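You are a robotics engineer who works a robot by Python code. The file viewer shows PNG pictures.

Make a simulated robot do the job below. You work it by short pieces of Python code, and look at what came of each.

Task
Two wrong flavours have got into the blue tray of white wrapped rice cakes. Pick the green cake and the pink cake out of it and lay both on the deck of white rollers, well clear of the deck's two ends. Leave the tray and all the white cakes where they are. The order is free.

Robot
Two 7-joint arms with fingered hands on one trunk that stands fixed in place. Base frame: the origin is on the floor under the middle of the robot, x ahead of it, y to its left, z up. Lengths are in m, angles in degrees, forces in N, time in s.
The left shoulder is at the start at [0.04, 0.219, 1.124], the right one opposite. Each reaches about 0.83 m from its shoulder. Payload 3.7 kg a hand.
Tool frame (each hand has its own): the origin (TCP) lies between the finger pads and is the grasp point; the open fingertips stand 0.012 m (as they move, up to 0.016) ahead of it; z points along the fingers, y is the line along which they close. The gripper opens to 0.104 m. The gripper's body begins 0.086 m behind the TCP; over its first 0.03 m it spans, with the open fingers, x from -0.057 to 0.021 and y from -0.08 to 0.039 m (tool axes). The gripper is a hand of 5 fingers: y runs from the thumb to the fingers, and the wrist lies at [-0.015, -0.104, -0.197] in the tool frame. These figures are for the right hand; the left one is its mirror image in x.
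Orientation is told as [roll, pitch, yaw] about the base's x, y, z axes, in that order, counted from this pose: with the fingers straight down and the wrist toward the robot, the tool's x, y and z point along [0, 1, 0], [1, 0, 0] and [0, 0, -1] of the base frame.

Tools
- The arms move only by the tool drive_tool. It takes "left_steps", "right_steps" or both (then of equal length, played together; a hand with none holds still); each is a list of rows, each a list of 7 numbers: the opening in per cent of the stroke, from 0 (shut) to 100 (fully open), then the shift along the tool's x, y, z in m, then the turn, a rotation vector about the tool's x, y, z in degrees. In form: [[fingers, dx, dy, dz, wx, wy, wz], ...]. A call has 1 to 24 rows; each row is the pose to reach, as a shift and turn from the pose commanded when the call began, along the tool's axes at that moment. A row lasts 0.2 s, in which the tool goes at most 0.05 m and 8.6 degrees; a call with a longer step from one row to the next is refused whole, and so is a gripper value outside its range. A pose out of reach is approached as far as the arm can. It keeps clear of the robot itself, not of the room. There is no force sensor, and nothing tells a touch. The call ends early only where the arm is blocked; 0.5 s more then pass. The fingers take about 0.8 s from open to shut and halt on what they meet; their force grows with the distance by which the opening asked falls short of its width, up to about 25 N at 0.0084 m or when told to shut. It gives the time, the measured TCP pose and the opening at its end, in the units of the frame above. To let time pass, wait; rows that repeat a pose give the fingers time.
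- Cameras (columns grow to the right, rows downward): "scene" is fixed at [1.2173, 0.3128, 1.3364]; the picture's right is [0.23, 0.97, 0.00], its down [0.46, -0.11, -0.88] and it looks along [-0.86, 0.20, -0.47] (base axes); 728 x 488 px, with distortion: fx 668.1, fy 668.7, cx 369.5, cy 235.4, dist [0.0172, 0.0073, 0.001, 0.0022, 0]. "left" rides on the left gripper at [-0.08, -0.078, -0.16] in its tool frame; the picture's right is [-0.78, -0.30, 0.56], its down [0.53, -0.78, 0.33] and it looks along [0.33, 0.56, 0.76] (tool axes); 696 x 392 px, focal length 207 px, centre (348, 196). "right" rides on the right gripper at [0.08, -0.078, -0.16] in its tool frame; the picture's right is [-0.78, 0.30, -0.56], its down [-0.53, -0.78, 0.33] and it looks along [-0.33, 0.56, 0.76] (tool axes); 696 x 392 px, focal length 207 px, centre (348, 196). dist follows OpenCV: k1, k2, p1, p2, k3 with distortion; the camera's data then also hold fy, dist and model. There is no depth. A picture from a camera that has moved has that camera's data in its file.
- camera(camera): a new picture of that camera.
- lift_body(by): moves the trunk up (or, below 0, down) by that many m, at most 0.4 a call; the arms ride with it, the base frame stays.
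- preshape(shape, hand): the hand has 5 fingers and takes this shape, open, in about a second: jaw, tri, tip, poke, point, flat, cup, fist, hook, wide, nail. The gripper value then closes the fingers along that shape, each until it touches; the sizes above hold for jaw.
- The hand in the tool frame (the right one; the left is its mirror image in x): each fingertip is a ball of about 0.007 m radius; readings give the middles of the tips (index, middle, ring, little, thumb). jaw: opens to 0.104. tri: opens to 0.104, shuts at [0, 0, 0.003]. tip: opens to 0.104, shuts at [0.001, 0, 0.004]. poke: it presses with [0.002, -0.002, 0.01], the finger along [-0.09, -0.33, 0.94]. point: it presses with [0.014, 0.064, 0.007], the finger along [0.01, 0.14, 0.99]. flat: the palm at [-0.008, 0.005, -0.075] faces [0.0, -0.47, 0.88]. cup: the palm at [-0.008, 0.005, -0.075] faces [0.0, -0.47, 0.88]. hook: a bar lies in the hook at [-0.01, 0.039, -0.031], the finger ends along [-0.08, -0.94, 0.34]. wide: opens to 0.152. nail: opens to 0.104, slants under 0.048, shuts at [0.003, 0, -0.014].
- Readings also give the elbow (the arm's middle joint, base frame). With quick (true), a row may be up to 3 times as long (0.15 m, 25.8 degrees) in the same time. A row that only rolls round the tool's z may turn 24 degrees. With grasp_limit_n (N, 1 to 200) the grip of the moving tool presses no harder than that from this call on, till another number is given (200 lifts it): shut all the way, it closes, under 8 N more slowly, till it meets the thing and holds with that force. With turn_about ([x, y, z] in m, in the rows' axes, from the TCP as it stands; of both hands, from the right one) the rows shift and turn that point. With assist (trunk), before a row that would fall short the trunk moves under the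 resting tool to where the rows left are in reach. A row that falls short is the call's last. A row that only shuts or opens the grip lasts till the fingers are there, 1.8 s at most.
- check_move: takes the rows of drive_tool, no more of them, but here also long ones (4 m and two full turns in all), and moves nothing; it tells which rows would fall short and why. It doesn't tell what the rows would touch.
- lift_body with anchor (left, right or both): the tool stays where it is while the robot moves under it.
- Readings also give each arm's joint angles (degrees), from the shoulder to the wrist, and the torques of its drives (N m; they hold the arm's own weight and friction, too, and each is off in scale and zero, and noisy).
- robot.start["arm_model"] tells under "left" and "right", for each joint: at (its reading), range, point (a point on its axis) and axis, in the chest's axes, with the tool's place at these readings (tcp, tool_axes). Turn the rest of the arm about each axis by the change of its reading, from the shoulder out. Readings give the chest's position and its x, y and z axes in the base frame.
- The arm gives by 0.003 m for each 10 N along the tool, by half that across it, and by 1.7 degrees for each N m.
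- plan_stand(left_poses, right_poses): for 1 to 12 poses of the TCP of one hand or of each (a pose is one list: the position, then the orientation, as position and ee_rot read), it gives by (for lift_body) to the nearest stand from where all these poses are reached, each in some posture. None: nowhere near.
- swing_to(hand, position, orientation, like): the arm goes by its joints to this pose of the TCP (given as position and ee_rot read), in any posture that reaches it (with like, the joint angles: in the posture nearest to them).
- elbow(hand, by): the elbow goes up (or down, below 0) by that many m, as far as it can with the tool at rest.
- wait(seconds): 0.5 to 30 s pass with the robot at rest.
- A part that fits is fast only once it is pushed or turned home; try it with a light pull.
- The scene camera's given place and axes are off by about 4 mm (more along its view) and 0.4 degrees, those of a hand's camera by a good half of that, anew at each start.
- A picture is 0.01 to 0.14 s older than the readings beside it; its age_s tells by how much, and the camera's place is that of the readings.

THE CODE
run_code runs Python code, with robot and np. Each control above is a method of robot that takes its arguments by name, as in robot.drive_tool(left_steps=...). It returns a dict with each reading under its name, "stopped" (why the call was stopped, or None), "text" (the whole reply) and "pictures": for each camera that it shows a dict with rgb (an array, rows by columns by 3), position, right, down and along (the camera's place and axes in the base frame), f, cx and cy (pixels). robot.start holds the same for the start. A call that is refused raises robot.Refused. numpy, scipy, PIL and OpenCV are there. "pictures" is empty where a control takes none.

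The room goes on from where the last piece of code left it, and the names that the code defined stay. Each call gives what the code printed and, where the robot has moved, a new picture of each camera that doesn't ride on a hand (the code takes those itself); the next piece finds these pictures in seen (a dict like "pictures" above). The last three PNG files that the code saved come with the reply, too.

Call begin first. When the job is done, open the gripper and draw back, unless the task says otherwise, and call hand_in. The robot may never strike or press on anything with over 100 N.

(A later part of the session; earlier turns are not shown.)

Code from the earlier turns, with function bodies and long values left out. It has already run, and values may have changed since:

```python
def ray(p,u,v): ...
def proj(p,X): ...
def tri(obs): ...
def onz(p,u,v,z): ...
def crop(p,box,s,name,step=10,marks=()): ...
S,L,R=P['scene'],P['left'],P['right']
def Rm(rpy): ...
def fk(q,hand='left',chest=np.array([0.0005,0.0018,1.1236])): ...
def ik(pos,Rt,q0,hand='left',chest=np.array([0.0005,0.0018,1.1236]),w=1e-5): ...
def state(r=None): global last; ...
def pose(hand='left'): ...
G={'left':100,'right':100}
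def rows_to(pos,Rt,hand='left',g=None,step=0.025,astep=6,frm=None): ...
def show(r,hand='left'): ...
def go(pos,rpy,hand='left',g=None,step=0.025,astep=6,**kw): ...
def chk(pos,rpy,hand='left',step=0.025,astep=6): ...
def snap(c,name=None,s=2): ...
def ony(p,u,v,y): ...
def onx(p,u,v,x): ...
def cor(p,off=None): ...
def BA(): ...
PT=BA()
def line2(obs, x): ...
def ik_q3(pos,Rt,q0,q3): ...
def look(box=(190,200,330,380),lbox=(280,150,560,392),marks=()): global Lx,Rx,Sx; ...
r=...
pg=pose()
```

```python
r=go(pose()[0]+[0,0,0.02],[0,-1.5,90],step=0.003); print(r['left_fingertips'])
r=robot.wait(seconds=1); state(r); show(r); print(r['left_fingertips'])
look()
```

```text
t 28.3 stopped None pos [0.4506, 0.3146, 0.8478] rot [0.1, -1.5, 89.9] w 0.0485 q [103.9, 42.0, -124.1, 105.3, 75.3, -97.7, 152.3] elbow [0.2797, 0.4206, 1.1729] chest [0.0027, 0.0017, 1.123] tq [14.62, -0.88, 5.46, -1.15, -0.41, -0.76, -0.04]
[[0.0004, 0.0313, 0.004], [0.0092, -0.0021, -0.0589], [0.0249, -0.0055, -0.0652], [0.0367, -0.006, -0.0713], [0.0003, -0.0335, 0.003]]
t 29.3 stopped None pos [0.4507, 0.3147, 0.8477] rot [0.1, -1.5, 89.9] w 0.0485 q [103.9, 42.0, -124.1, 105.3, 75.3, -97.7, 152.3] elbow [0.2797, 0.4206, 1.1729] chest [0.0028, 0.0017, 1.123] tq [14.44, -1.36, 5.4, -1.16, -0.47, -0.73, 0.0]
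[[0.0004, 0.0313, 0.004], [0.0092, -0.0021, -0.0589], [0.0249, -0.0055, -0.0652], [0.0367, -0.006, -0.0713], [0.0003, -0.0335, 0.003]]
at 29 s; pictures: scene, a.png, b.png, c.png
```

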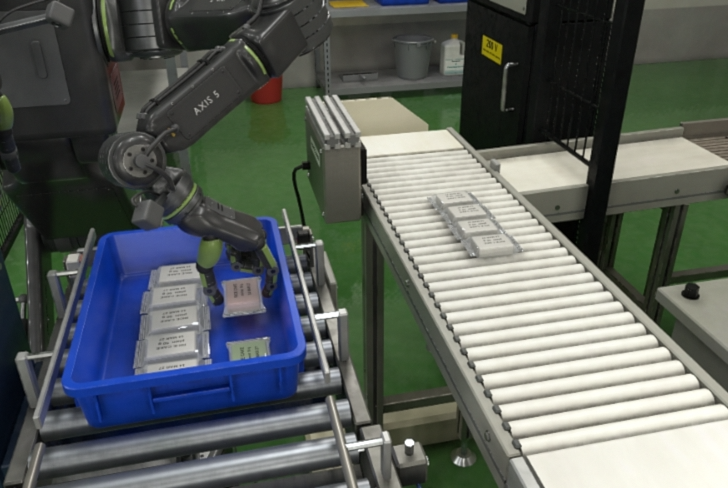

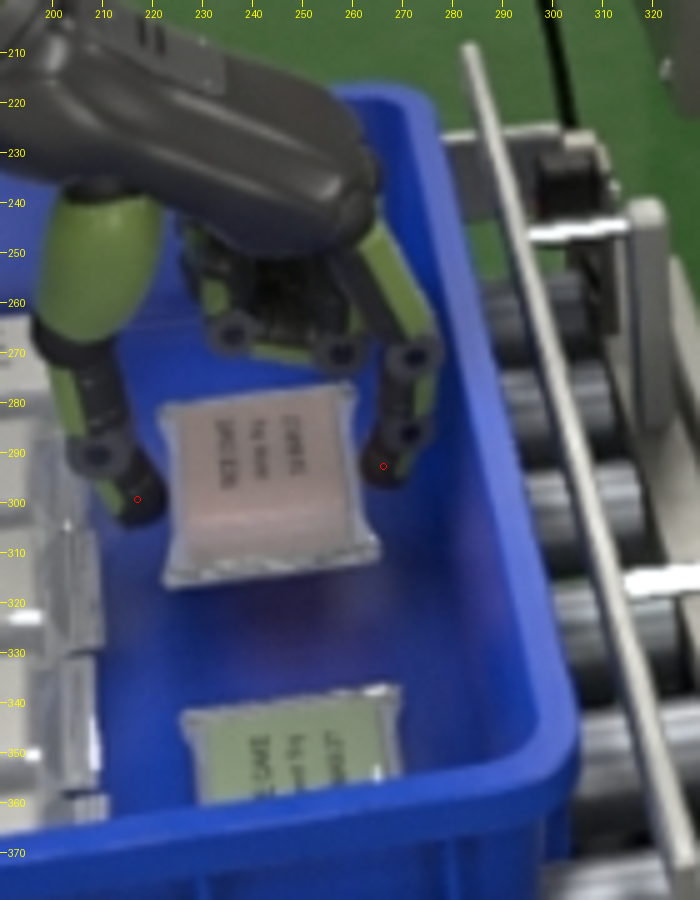

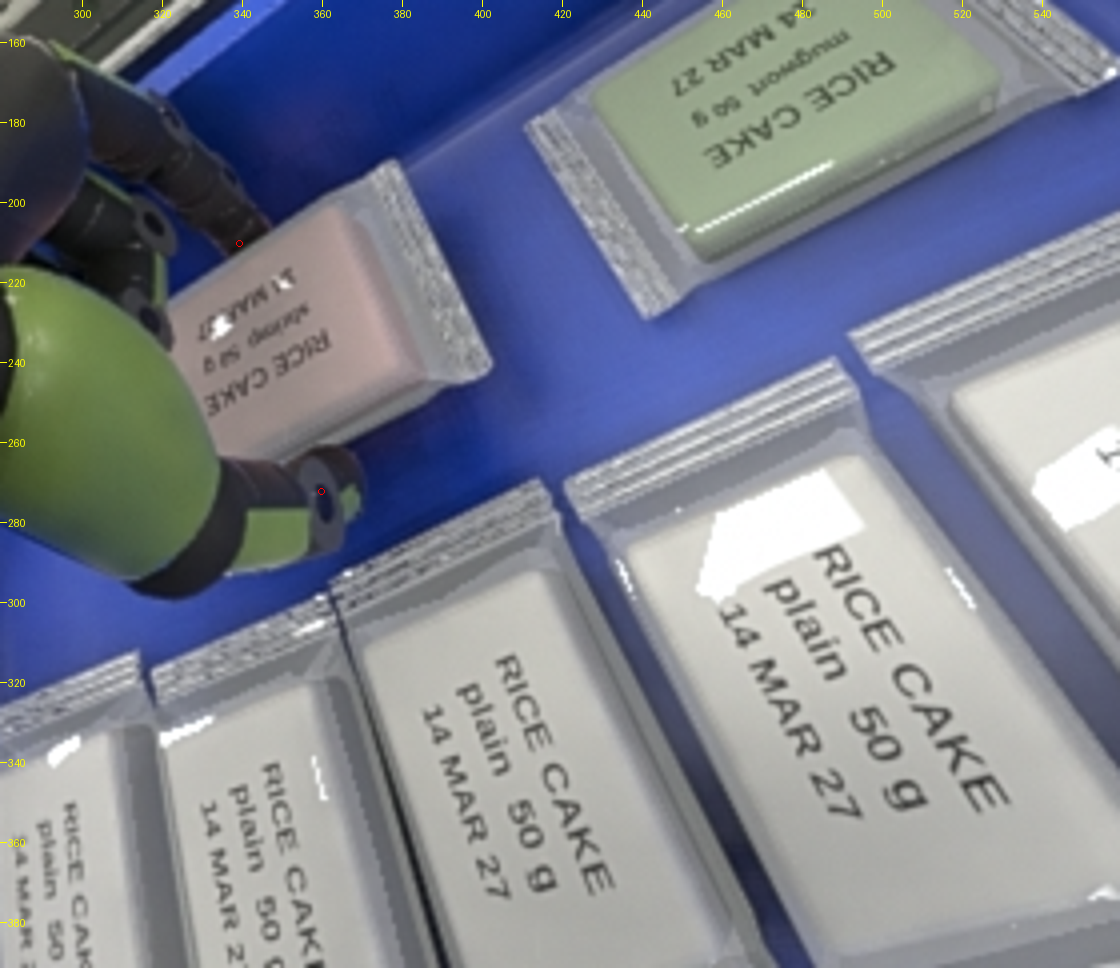

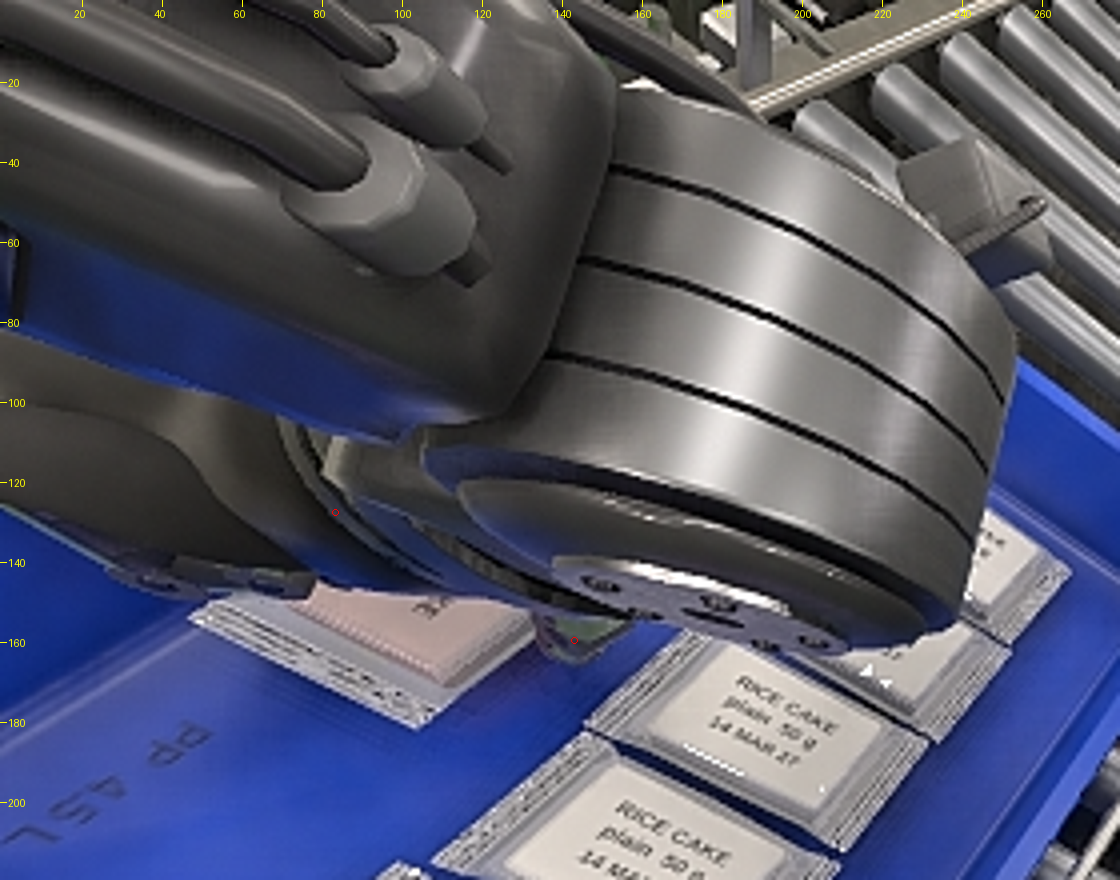

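```python
def tric(obs): return tri([(cor(p),u,v) for p,u,v in obs])
for o in [[(S,435.5,193.5),(L,305,374)],[(S,465,190.5),(L,288,381.5)],[(S,447,206),(L,298,343.5)],[(S,456.5,221),(L,296,315.5)],[(S,442,203),(L,300.5,351)]]: print(*tric(o))
r=go([0.451,0.314,0.915],[0,-1.5,90],step=0.01)
r=go([0.451,0.35,0.935],[0,-1.5,90],step=0.01)
chk([0.44,0.60,0.935],[0,-1.5,90]); chk([0.44,0.745,0.82],[0,-1.5,90])
look(box=(190,120,400,320))
```

```text
[0.1504 0.6822 0.8214] [0.0007, 0.0007]
[0.1476 0.7398 0.8191] [0.002, 0.002]
[0.207  0.686  0.8231] [0.0008, 0.0008]
[0.2631 0.6833 0.8207] [0.0, 0.0]
[0.1919 0.6819 0.8226] [0.001, 0.001]
t 31.1 stopped None pos [0.4521, 0.3127, 0.9151] rot [0.2, -1.4, 90.5] w 0.0485 q [111.9, 43.5, -121.1, 106.8, 81.2, -103.9, 148.5] elbow [0.2673, 0.4236, 1.2037] chest [0.0022, 0.0016, 1.1223] tq [13.64, -2.38, 5.64, -1.99, -0.47, -0.72, -0.03]
t 32.5 stopped None pos [0.4521, 0.3528, 0.9347] rot [-0.1, -0.9, 90.0] w 0.0485 q [115.2, 49.8, -121.5, 107.2, 78.6, -104.5, 141.4] elbow [0.2399, 0.4502, 1.2059] chest [0.0021, 0.002, 1.1223] tq [13.52, -3.0, 5.87, -1.96, -0.64, -0.71, 0.02]
every row is in reach
left fingertips at the last pose, as now bent (base frame): [[0.439, 0.629, 0.934], [0.43, 0.594, 0.995], [0.414, 0.591, 1.001], [0.402, 0.59, 1.007], [0.439, 0.565, 0.932]]
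every row is in reach
left fingertips at the last pose, as now bent (base frame): [[0.44, 0.775, 0.82], [0.431, 0.74, 0.882], [0.415, 0.737, 0.887], [0.403, 0.736, 0.893], [0.44, 0.711, 0.819]]
at 33 s; pictures: scene, a.png, b.png, c.png
```

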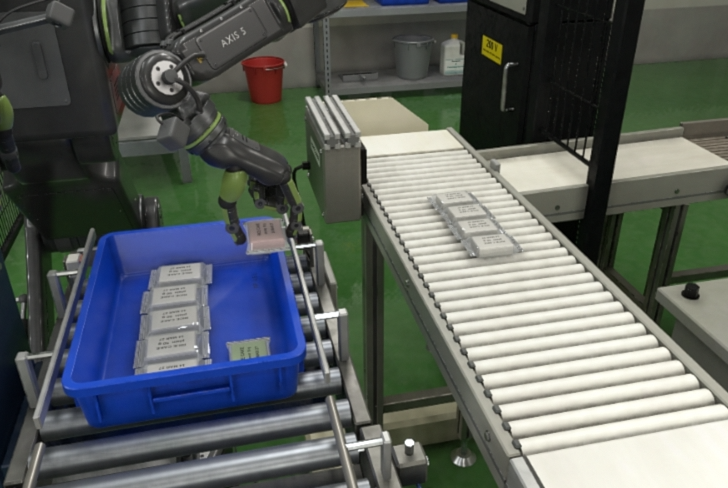

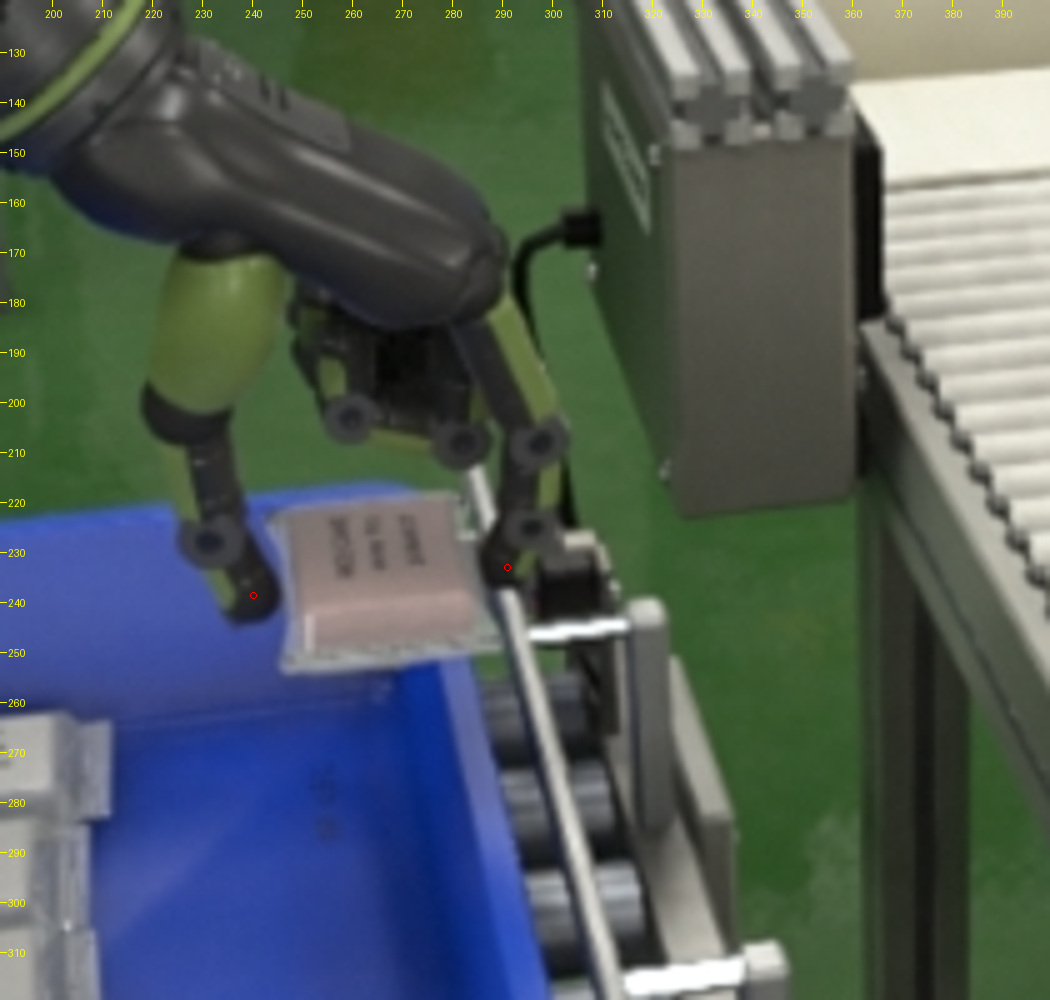

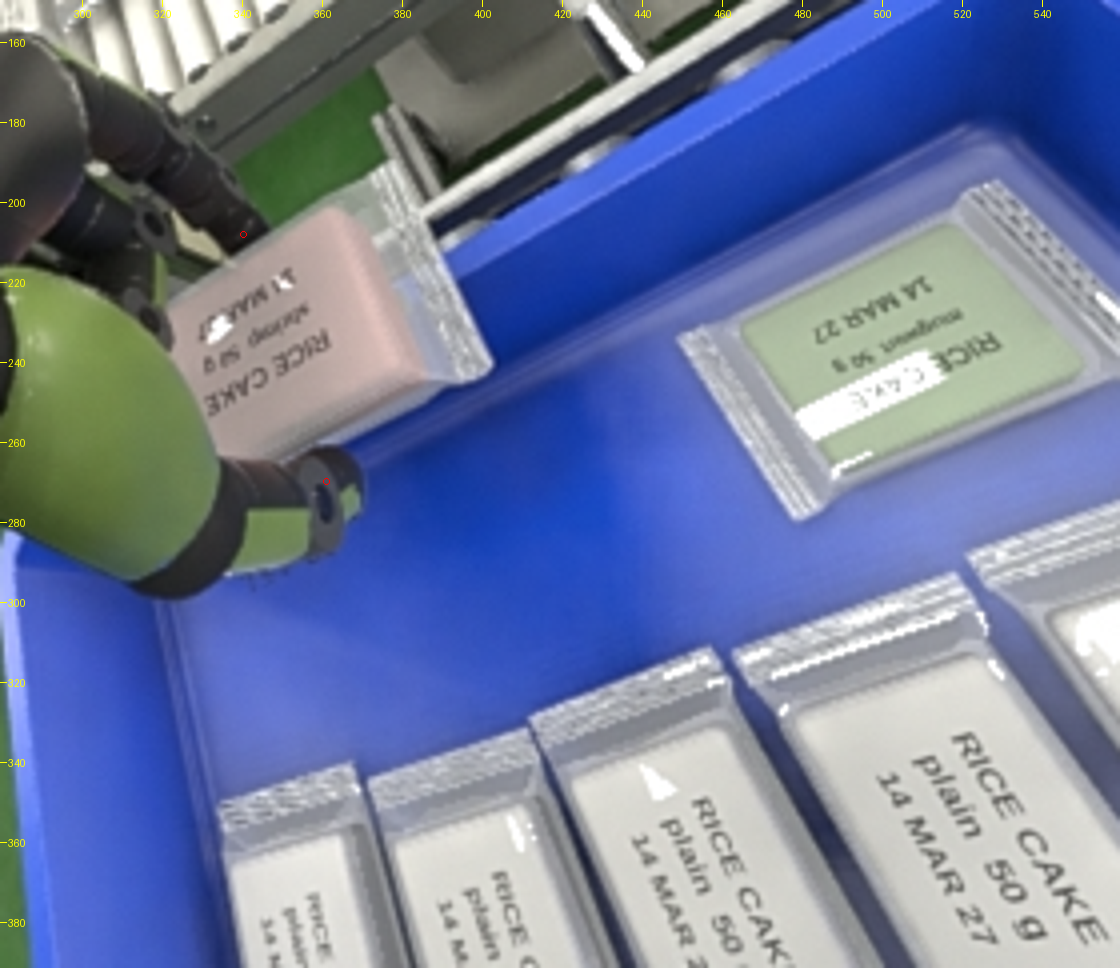

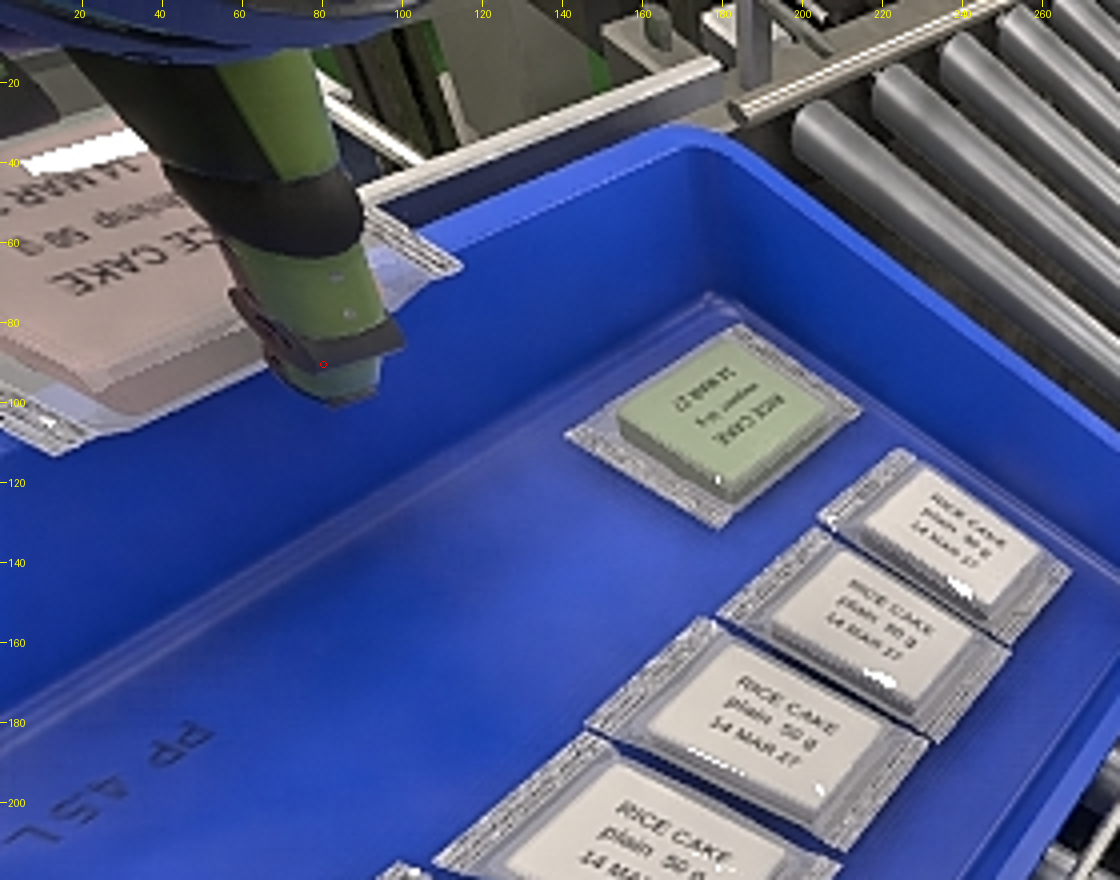

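```python
r=go([0.445,0.62,0.935],[0,-1.5,90],step=0.018)
La=snap('left','d.png');La['cam']='l'
r=go([0.44,0.745,0.88],[0,-1.5,90],step=0.014)
Lb=snap('left','e.png');Lb['cam']='l'
Sb=snap('scene');Sb['cam']='s'; crop(Sb,(400,140,660,360),4,'a.png')
```

```text
t 35.9 stopped None pos [0.4434, 0.6195, 0.9363] rot [0.0, -1.7, 89.8] w 0.0485 q [115.0, 74.7, -120.4, 83.7, 58.5, -89.9, 98.8] elbow [0.1359, 0.5212, 1.158] chest [0.0023, 0.0036, 1.1245] tq [11.0, -5.17, 6.42, -1.04, -1.01, -0.2, 0.06]
t 38.5 stopped None pos [0.4413, 0.7438, 0.883] rot [0.0, -1.7, 89.8] w 0.0485 q [102.9, 70.2, -122.9, 52.8, 66.5, -66.3, 82.6] elbow [0.1614, 0.5124, 1.1421] chest [0.0025, 0.0037, 1.1247] tq [11.49, -3.14, 4.54, -2.23, -0.94, 0.06, 0.06]
at 39 s; pictures: scene, d.png, e.png, a.png
```

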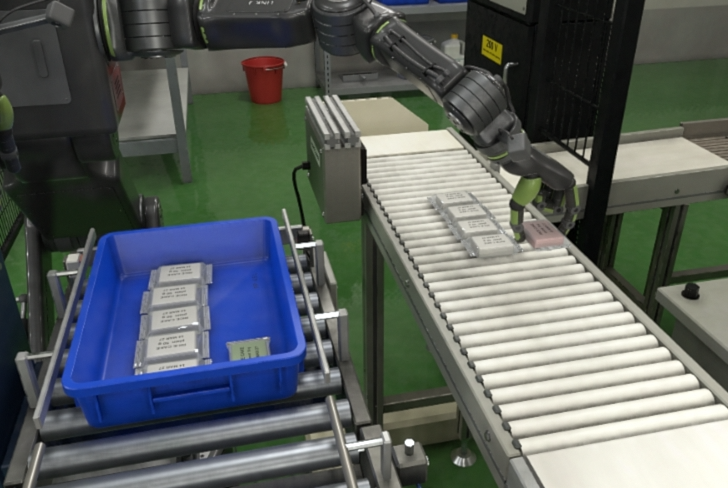

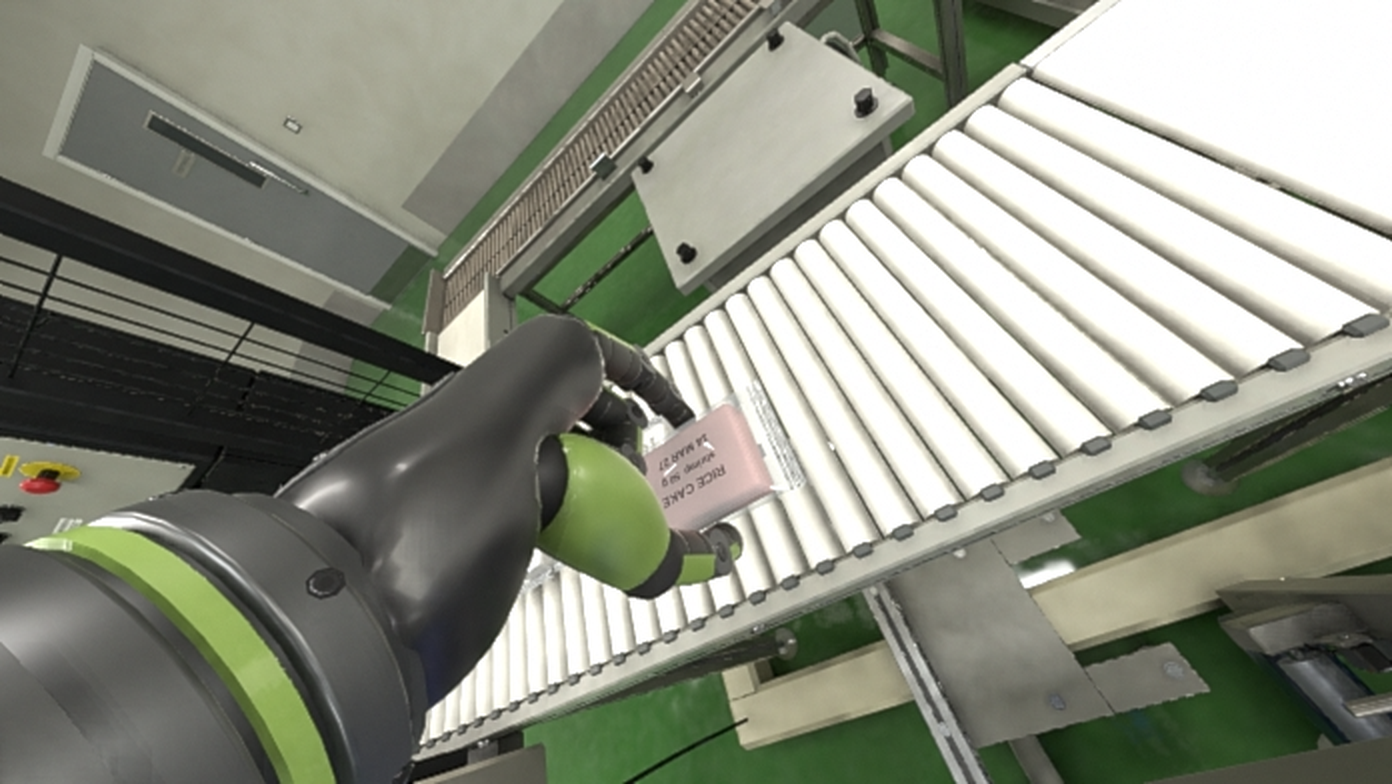

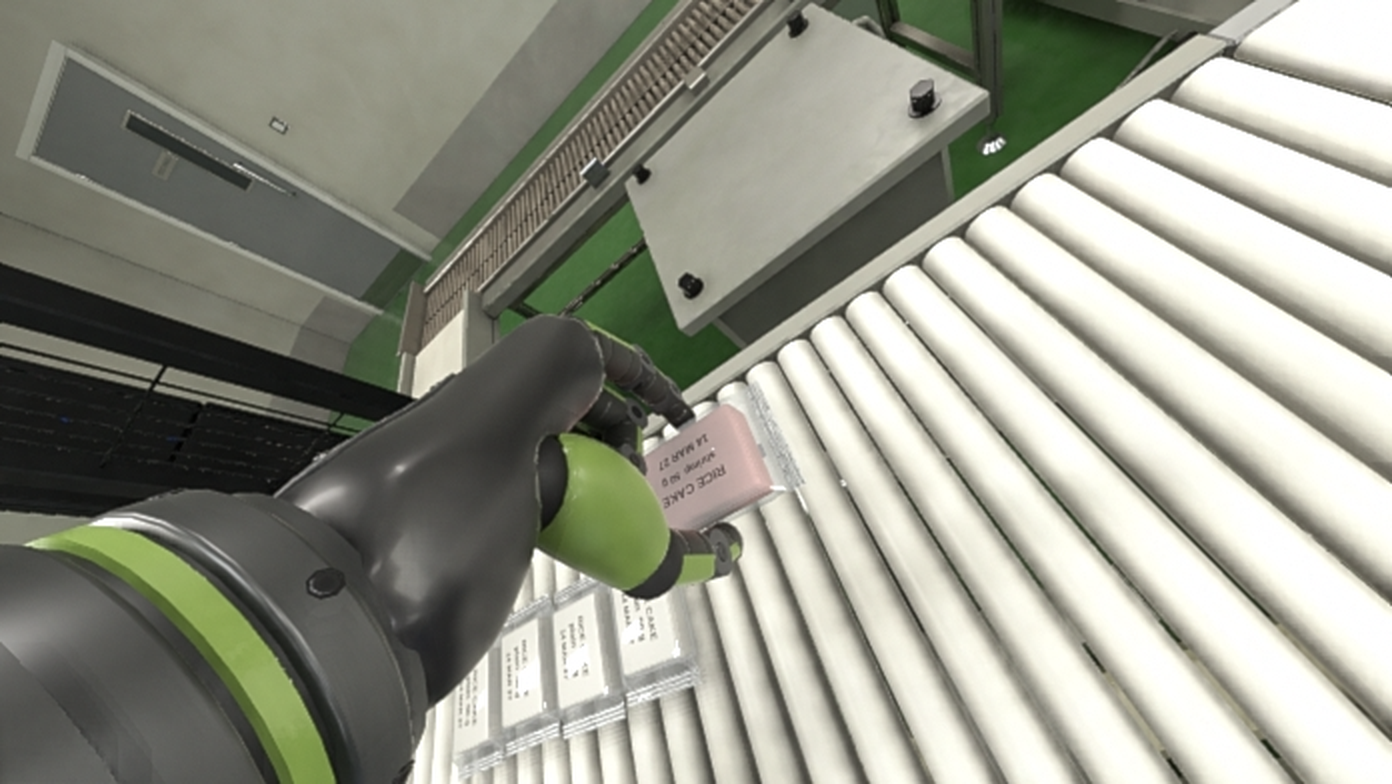

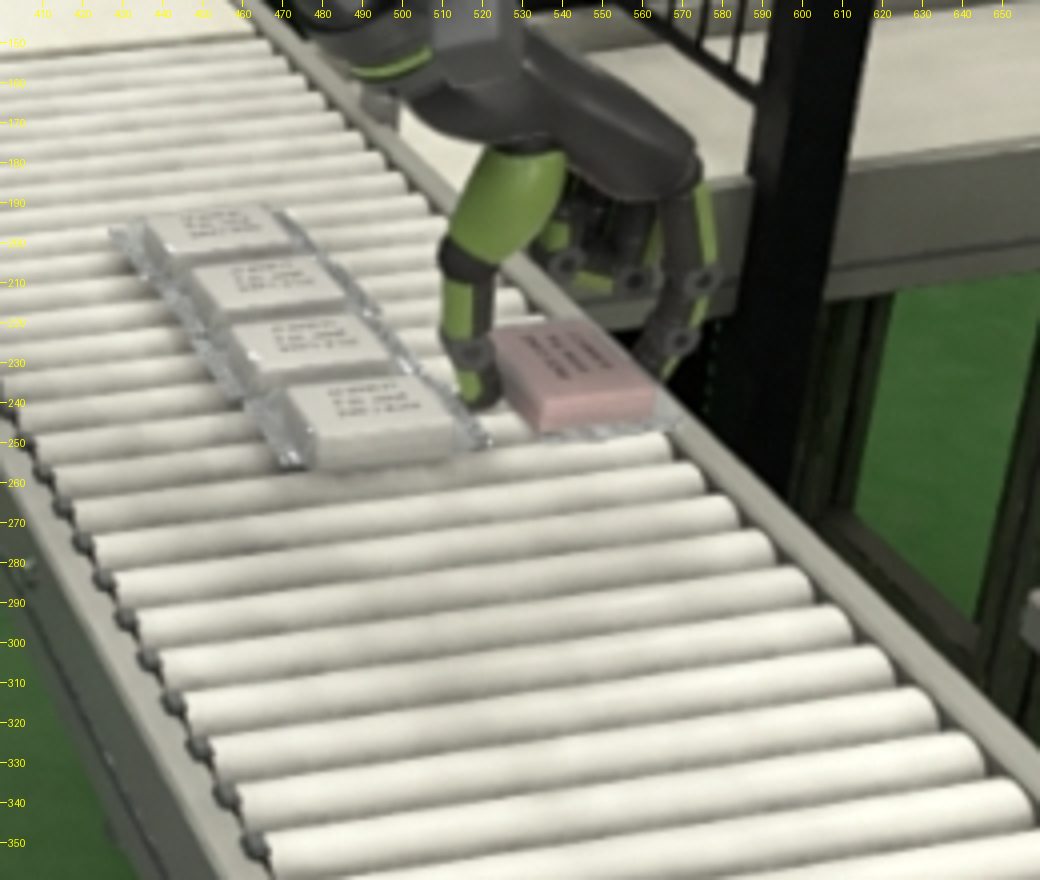

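```python
crop(Lb,(220,270,380,392),7,'a.png')
crop(Sb,(420,180,530,270),9,'b.png')
print(tric([(La,515,33),(Lb,615,21)]))
print('far roller ends',[tric([(La,a,b),(Lb,c,d)]) for a,b,c,d in [(510,39,610,28),(493,52.5,578,49),(477,65,551,68.5),(461,77,526,86.5)]])
for z in (0.805,):
    print([onz(cor(La),u,v,z) for u,v in [(682,162),(644,180),(609,195),(578,209.5),(548,222),(520,234.5),(496,246),(473,256),(451,266),(431,274.5),(412,283),(395,291),(379,298),(363,305),(349,312)]])
```

```text
(array([0.7565, 0.8401, 0.7965]), [0.0004, 0.0004])
far roller ends [(array([0.7433, 0.8319, 0.8017]), [0.0004, 0.0004]), (array([0.7199, 0.8355, 0.7973]), [0.0005, 0.0005]), (array([0.6926, 0.8332, 0.7987]), [0.0003, 0.0003]), (array([0.6631, 0.8278, 0.8043]), [0.0003, 0.0003])]
[array([0.7074, 0.5805, 0.805 ]), array([0.6805, 0.58  , 0.805 ]), array([0.6544, 0.5806, 0.805 ]), array([0.6283, 0.5803, 0.805 ]), array([0.6019, 0.5812, 0.805 ]), array([0.5744, 0.5814, 0.805 ]), array([0.5485, 0.5809, 0.805 ]), array([0.5224, 0.5814, 0.805 ]), array([0.4953, 0.5814, 0.805 ]), array([0.4691, 0.582 , 0.805 ]), array([0.4423, 0.5822, 0.805 ]), array([0.4164, 0.5819, 0.805 ]), array([0.3908, 0.5823, 0.805 ]), array([0.3636, 0.5826, 0.805 ]), array([0.3378, 0.5819, 0.805 ])]
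at 39 s; pictures: a.png, b.png
```

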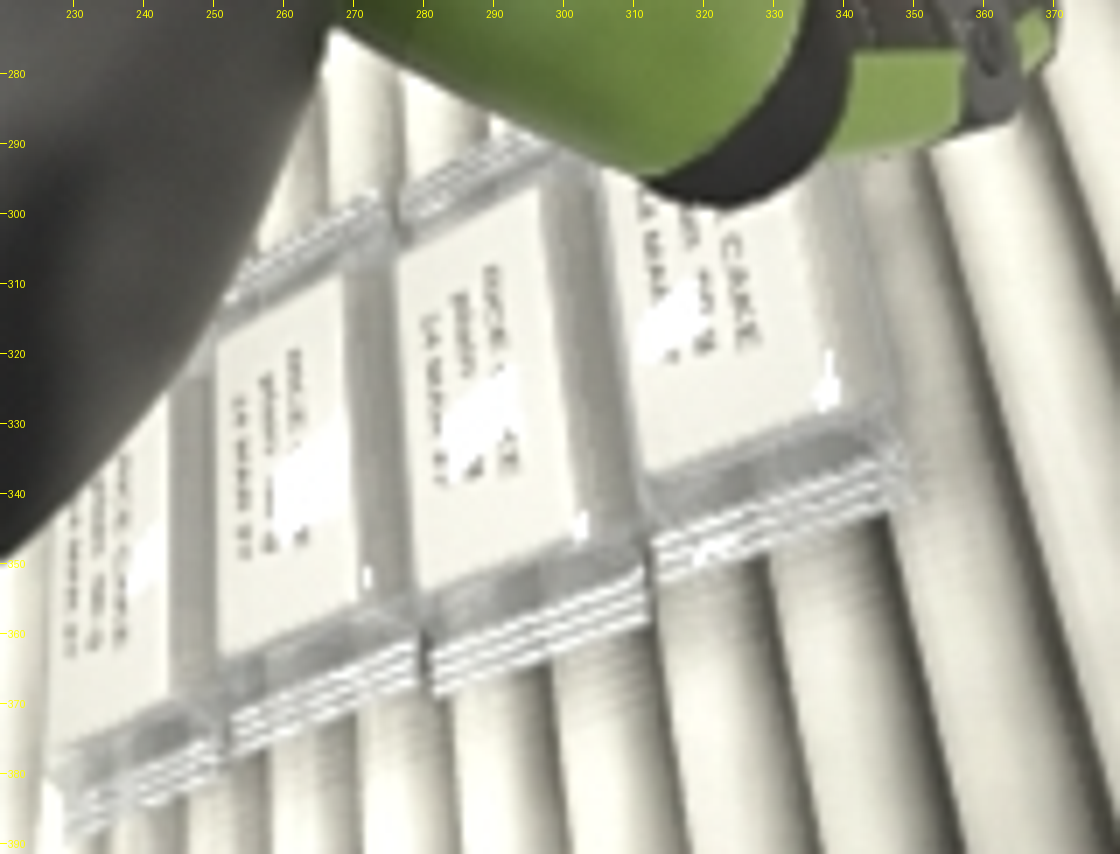

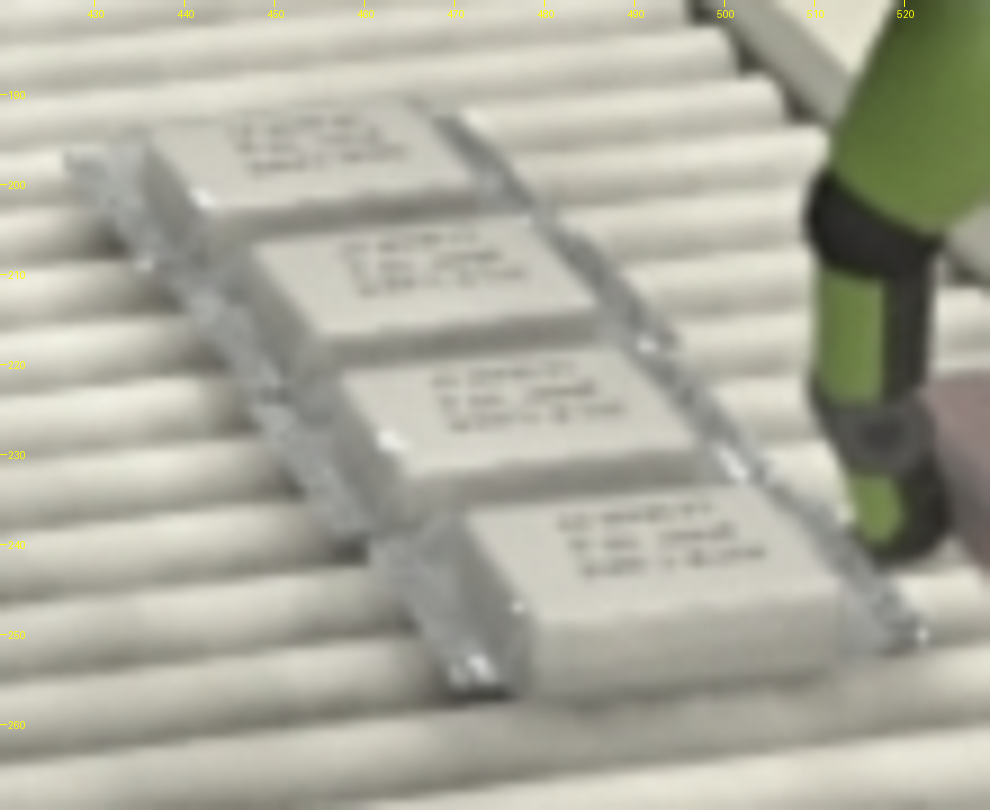

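```python
for o in [[(Sb,471,236),(Lb,311.5,337.5)],[(Sb,478.5,248),(Lb,338,327.5)],[(Sb,457,221),(Lb,279,354.5),(L,296,315.5)],[(Sb,464,232),(Lb,301.5,346)],[(Sb,488,218),(Lb,276,304.5)],[(Sb,497,229),(Lb,296.5,295.5)],[(Sb,447.5,206.5),(Lb,250.5,364),(L,298,343.5)],[(Sb,478,203.5),(Lb,250.3,318)]]: print(*tric(o))
for z in (0.80,0.795):
    print([onz(cor(La),u,v,z) for u,v in [(473,256),(451,266),(431,274.5),(412,283),(395,291),(379,298)]])
r=go([0.44,0.745,0.828],[0,-1.5,90],step=0.008)
Lc=snap('left');Lc['cam']='l';crop(Lc,(240,140,520,392),4,'b.png',step=20)
Sc=snap('scene');Sc['cam']='s'; crop(Sc,(450,200,620,320),6,'a.png')
```

```text
[0.3236 0.6873 0.8223] [0.001, 0.001]
[0.3625 0.6856 0.8213] [0.0014, 0.0014]
[0.2634 0.6847 0.8197] [0.0011, 0.001, 0.0002]
[0.3025 0.6835 0.819 ] [0.0013, 0.0013]
[0.2619 0.7429 0.8179] [0.0021, 0.0021]
[0.3072 0.7395 0.8206] [0.0013, 0.0013]
[0.2073 0.6877 0.8211] [0.0013, 0.0013, 0.0011]
[0.2095 0.7433 0.8217] [0.0008, 0.0008]
[array([0.5224, 0.5821, 0.8   ]), array([0.4947, 0.5822, 0.8   ]), array([0.4681, 0.5828, 0.8   ]), array([0.4408, 0.583 , 0.8   ]), array([0.4145, 0.5827, 0.8   ]), array([0.3884, 0.5831, 0.8   ])]
[array([0.5223, 0.5829, 0.795 ]), array([0.4942, 0.5829, 0.795 ]), array([0.4671, 0.5836, 0.795 ]), array([0.4393, 0.5838, 0.795 ]), array([0.4126, 0.5835, 0.795 ]), array([0.3861, 0.5839, 0.795 ])]
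t 40.5 stopped None pos [0.4409, 0.7448, 0.8253] rot [0.0, -1.7, 90.3] w 0.0485 q [92.7, 67.6, -122.2, 48.7, 69.2, -59.3, 86.3] elbow [0.1761, 0.5065, 1.1214] chest [0.0025, 0.0037, 1.1247] tq [11.88, -0.23, 3.95, -2.87, -0.85, 0.01, 0.0]
at 40 s; pictures: scene, b.png, a.png
```

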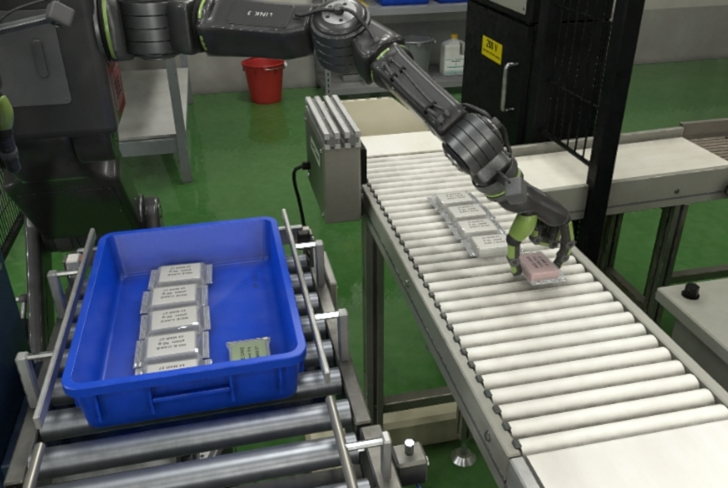

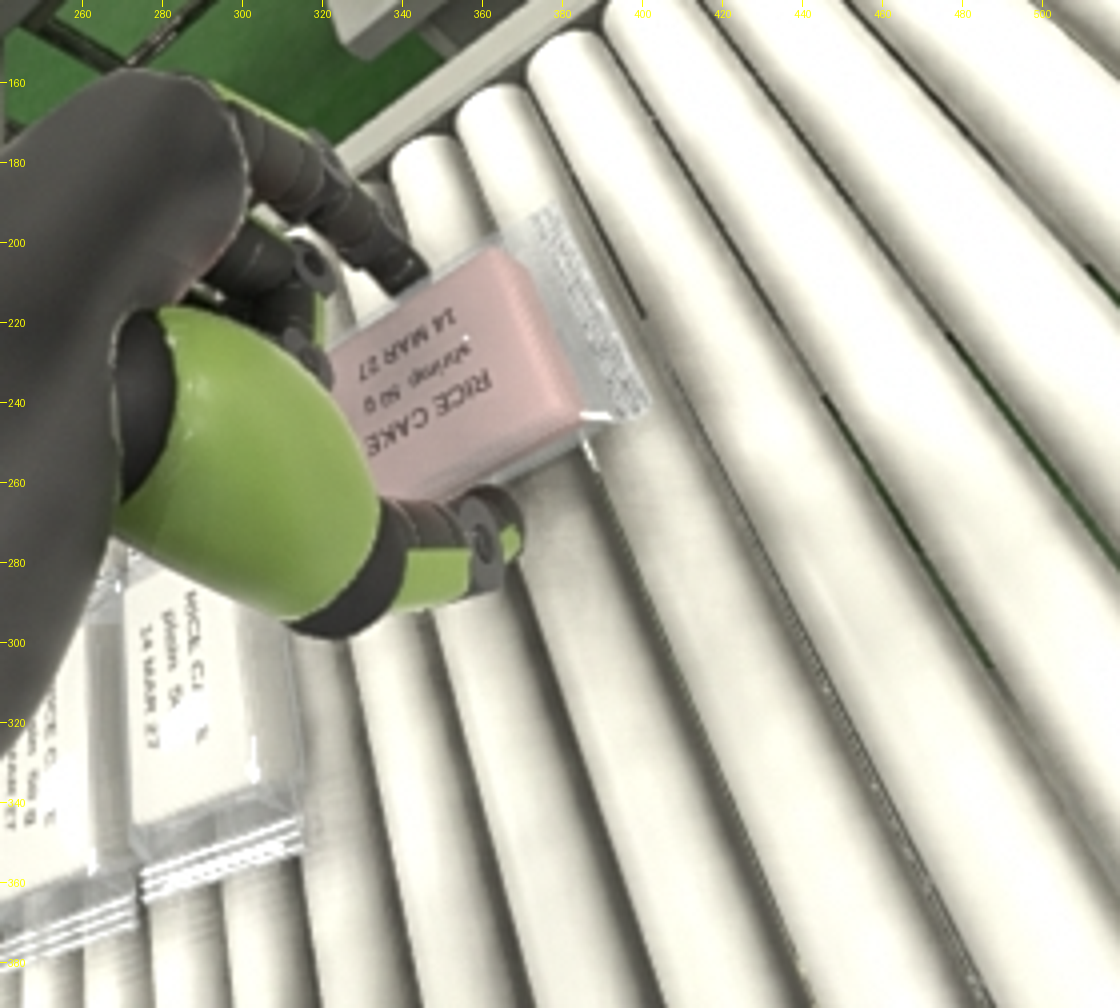

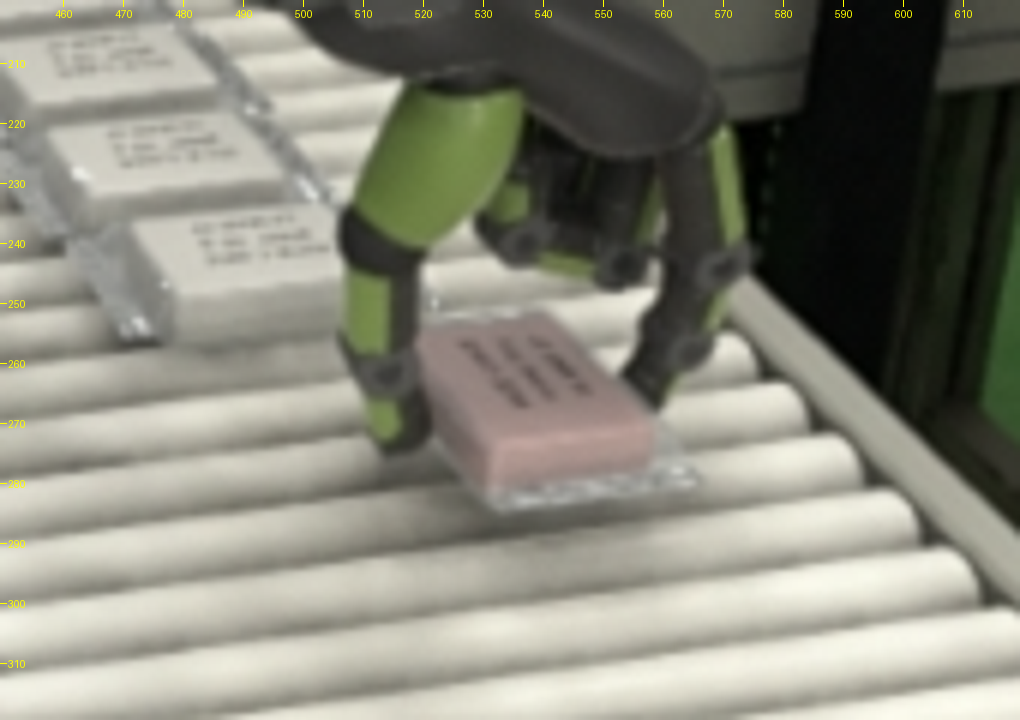

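```python
r=go([0.428,0.745,0.823],[0,-1.5,90],step=0.005)
r=go([0.428,0.745,0.8155],[0,-1.5,90],step=0.002)
r=robot.wait(seconds=0.5); state(r); show(r)
Lc=snap('left');Lc['cam']='l';crop(Lc,(240,140,520,392),4,'b.png',step=20)
Sc=snap('scene');Sc['cam']='s'; crop(Sc,(450,200,620,320),6,'a.png')
```

```text
t 41.3 stopped None pos [0.4267, 0.7468, 0.8256] rot [-0.5, -1.1, 89.9] w 0.0485 q [93.6, 70.6, -122.0, 52.2, 67.8, -59.2, 86.7] elbow [0.1616, 0.5099, 1.1249] chest [0.0023, 0.0037, 1.1247] tq [10.79, -1.39, 4.58, -2.91, -0.75, 0.16, -0.03]
t 42.8 stopped None pos [0.4288, 0.7441, 0.8132] rot [0.1, -1.8, 89.8] w 0.0485 q [91.8, 69.6, -122.1, 51.8, 67.5, -58.4, 88.1] elbow [0.1671, 0.5096, 1.1195] chest [0.0025, 0.0036, 1.1247] tq [10.44, -0.66, 4.19, -3.14, -0.7, 0.03, 0.01]
t 43.3 stopped None pos [0.4288, 0.7441, 0.8133] rot [0.1, -1.5, 89.9] w 0.0485 q [91.8, 69.6, -122.1, 51.8, 67.6, -58.4, 88.1] elbow [0.1671, 0.5096, 1.1195] chest [0.0024, 0.0036, 1.1247] tq [10.76, -0.67, 4.12, -3.03, -0.76, 0.03, 0.01]
at 43 s; pictures: scene, b.png, a.png
```

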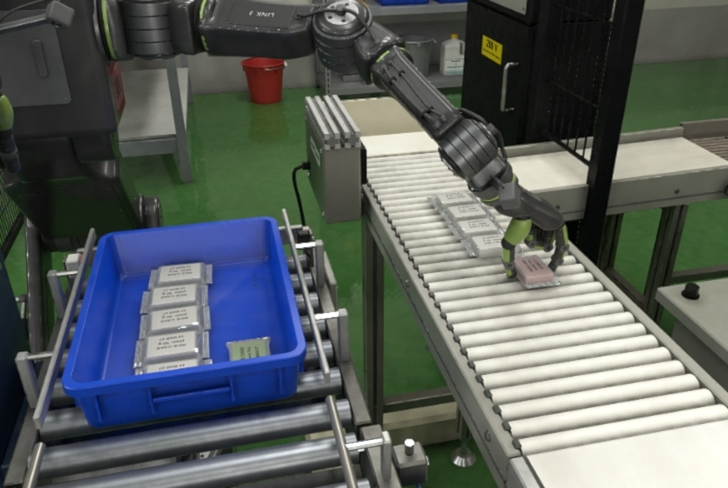

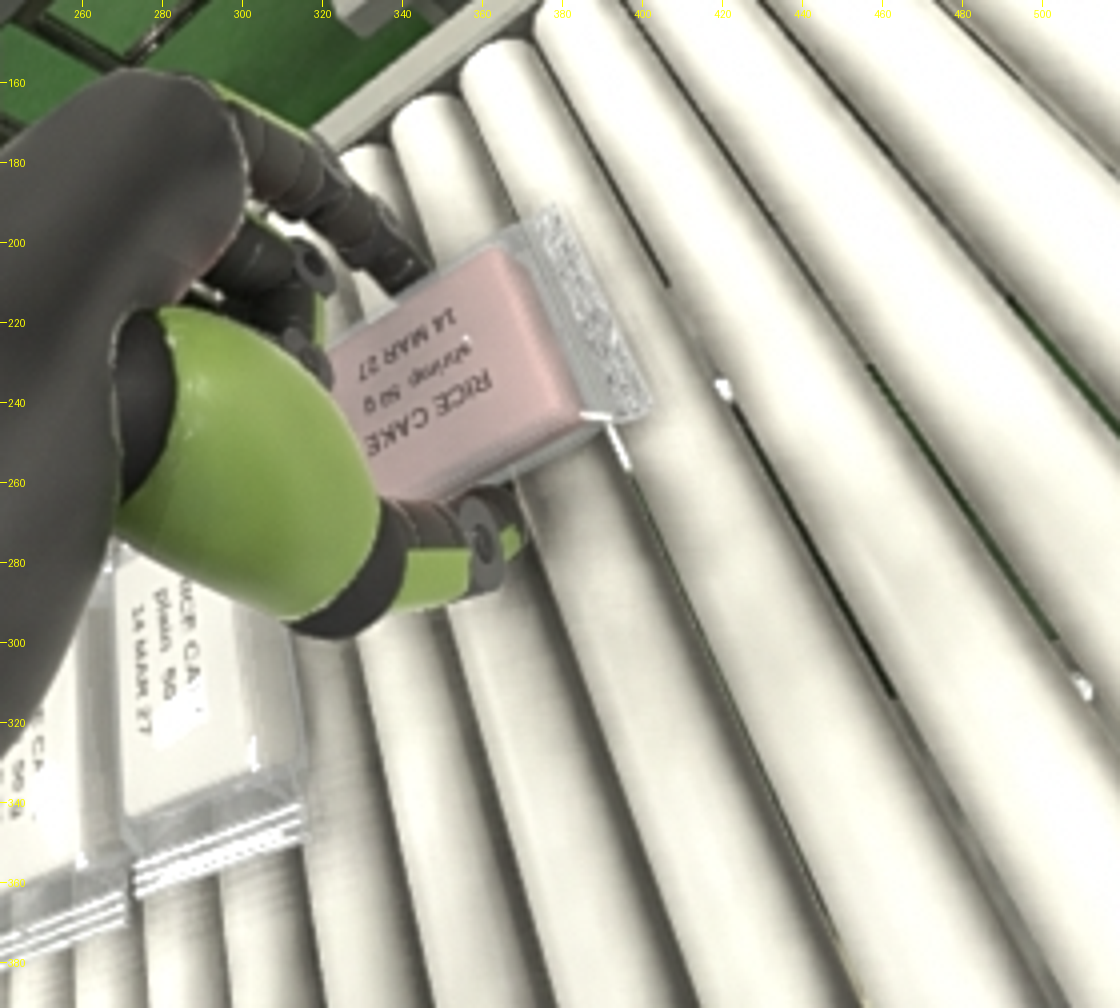

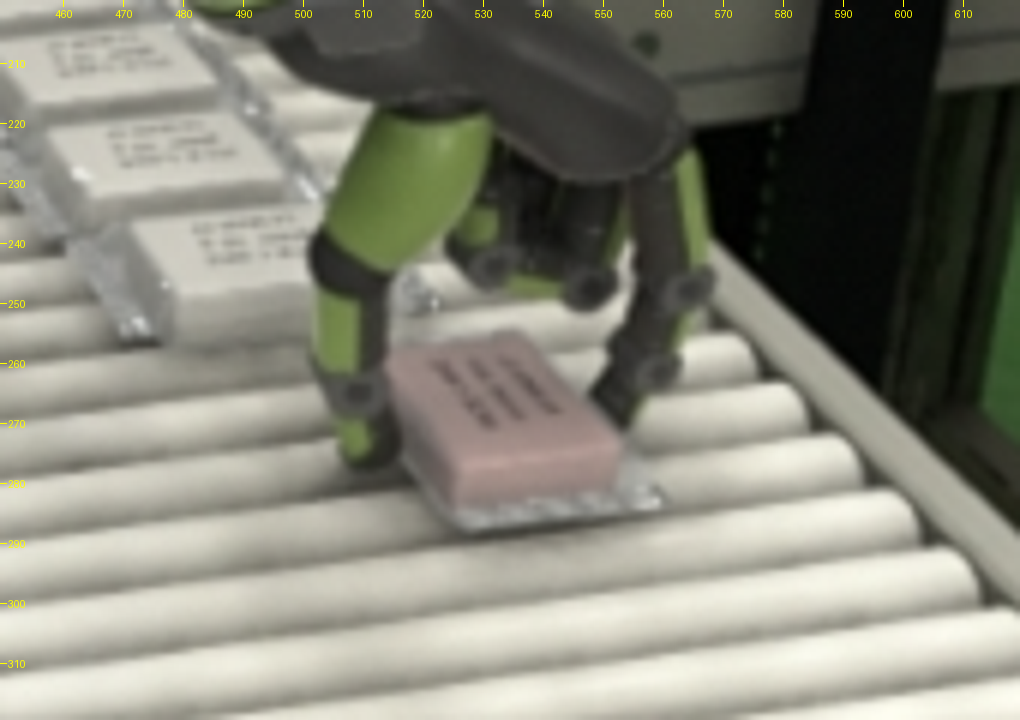

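```python
G['left']=64
r=robot.drive_tool(left_steps=[[64,0,0,0,0,0,0]]*4); state(r); show(r); print(r['left_fingertips'])
Lc=snap('left');Lc['cam']='l';crop(Lc,(240,140,520,392),4,'b.png',step=20)
r=go(pose()[0]+[0,0,0.03],[0,-1.5,90],step=0.006)
r=go([0.43,0.73,0.90],[0,-1.5,90],step=0.015)
Ld=snap('left','c.png');Ld['cam']='l'
Sc=snap('scene');Sc['cam']='s'; crop(Sc,(450,200,620,320),6,'a.png')
```

```text
t 44.9 stopped None pos [0.4287, 0.7441, 0.8133] rot [0.1, -1.5, 89.9] w 0.0684 q [91.8, 69.6, -122.1, 51.8, 67.6, -58.4, 88.1] elbow [0.1671, 0.5096, 1.1195] chest [0.0024, 0.0036, 1.1247] tq [10.84, -0.3, 4.13, -2.97, -0.76, 0.02, 0.0]
[[0.0003, 0.042, 0.0044], [0.009, -0.0036, -0.0476], [0.0257, -0.0063, -0.0556], [0.0366, -0.0079, -0.0622], [0.0001, -0.0419, 0.0028]]
t 46.5 stopped None pos [0.4272, 0.7419, 0.8444] rot [0.1, -1.6, 89.9] w 0.0684 q [96.4, 71.7, -120.5, 54.7, 65.1, -63.1, 86.2] elbow [0.1548, 0.5154, 1.1257] chest [0.0023, 0.0036, 1.1247] tq [10.5, -1.54, 4.65, -2.39, -0.74, 0.04, -0.03]
t 47.7 stopped None pos [0.4314, 0.7323, 0.899] rot [0.1, -1.6, 90.4] w 0.0684 q [104.0, 74.0, -117.0, 59.6, 61.1, -72.5, 83.8] elbow [0.1439, 0.5195, 1.1438] chest [0.0023, 0.0034, 1.1247] tq [9.78, -3.76, 5.17, -2.06, -0.74, 0.11, -0.05]
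at 48 s; pictures: scene, b.png, c.png, a.png
```

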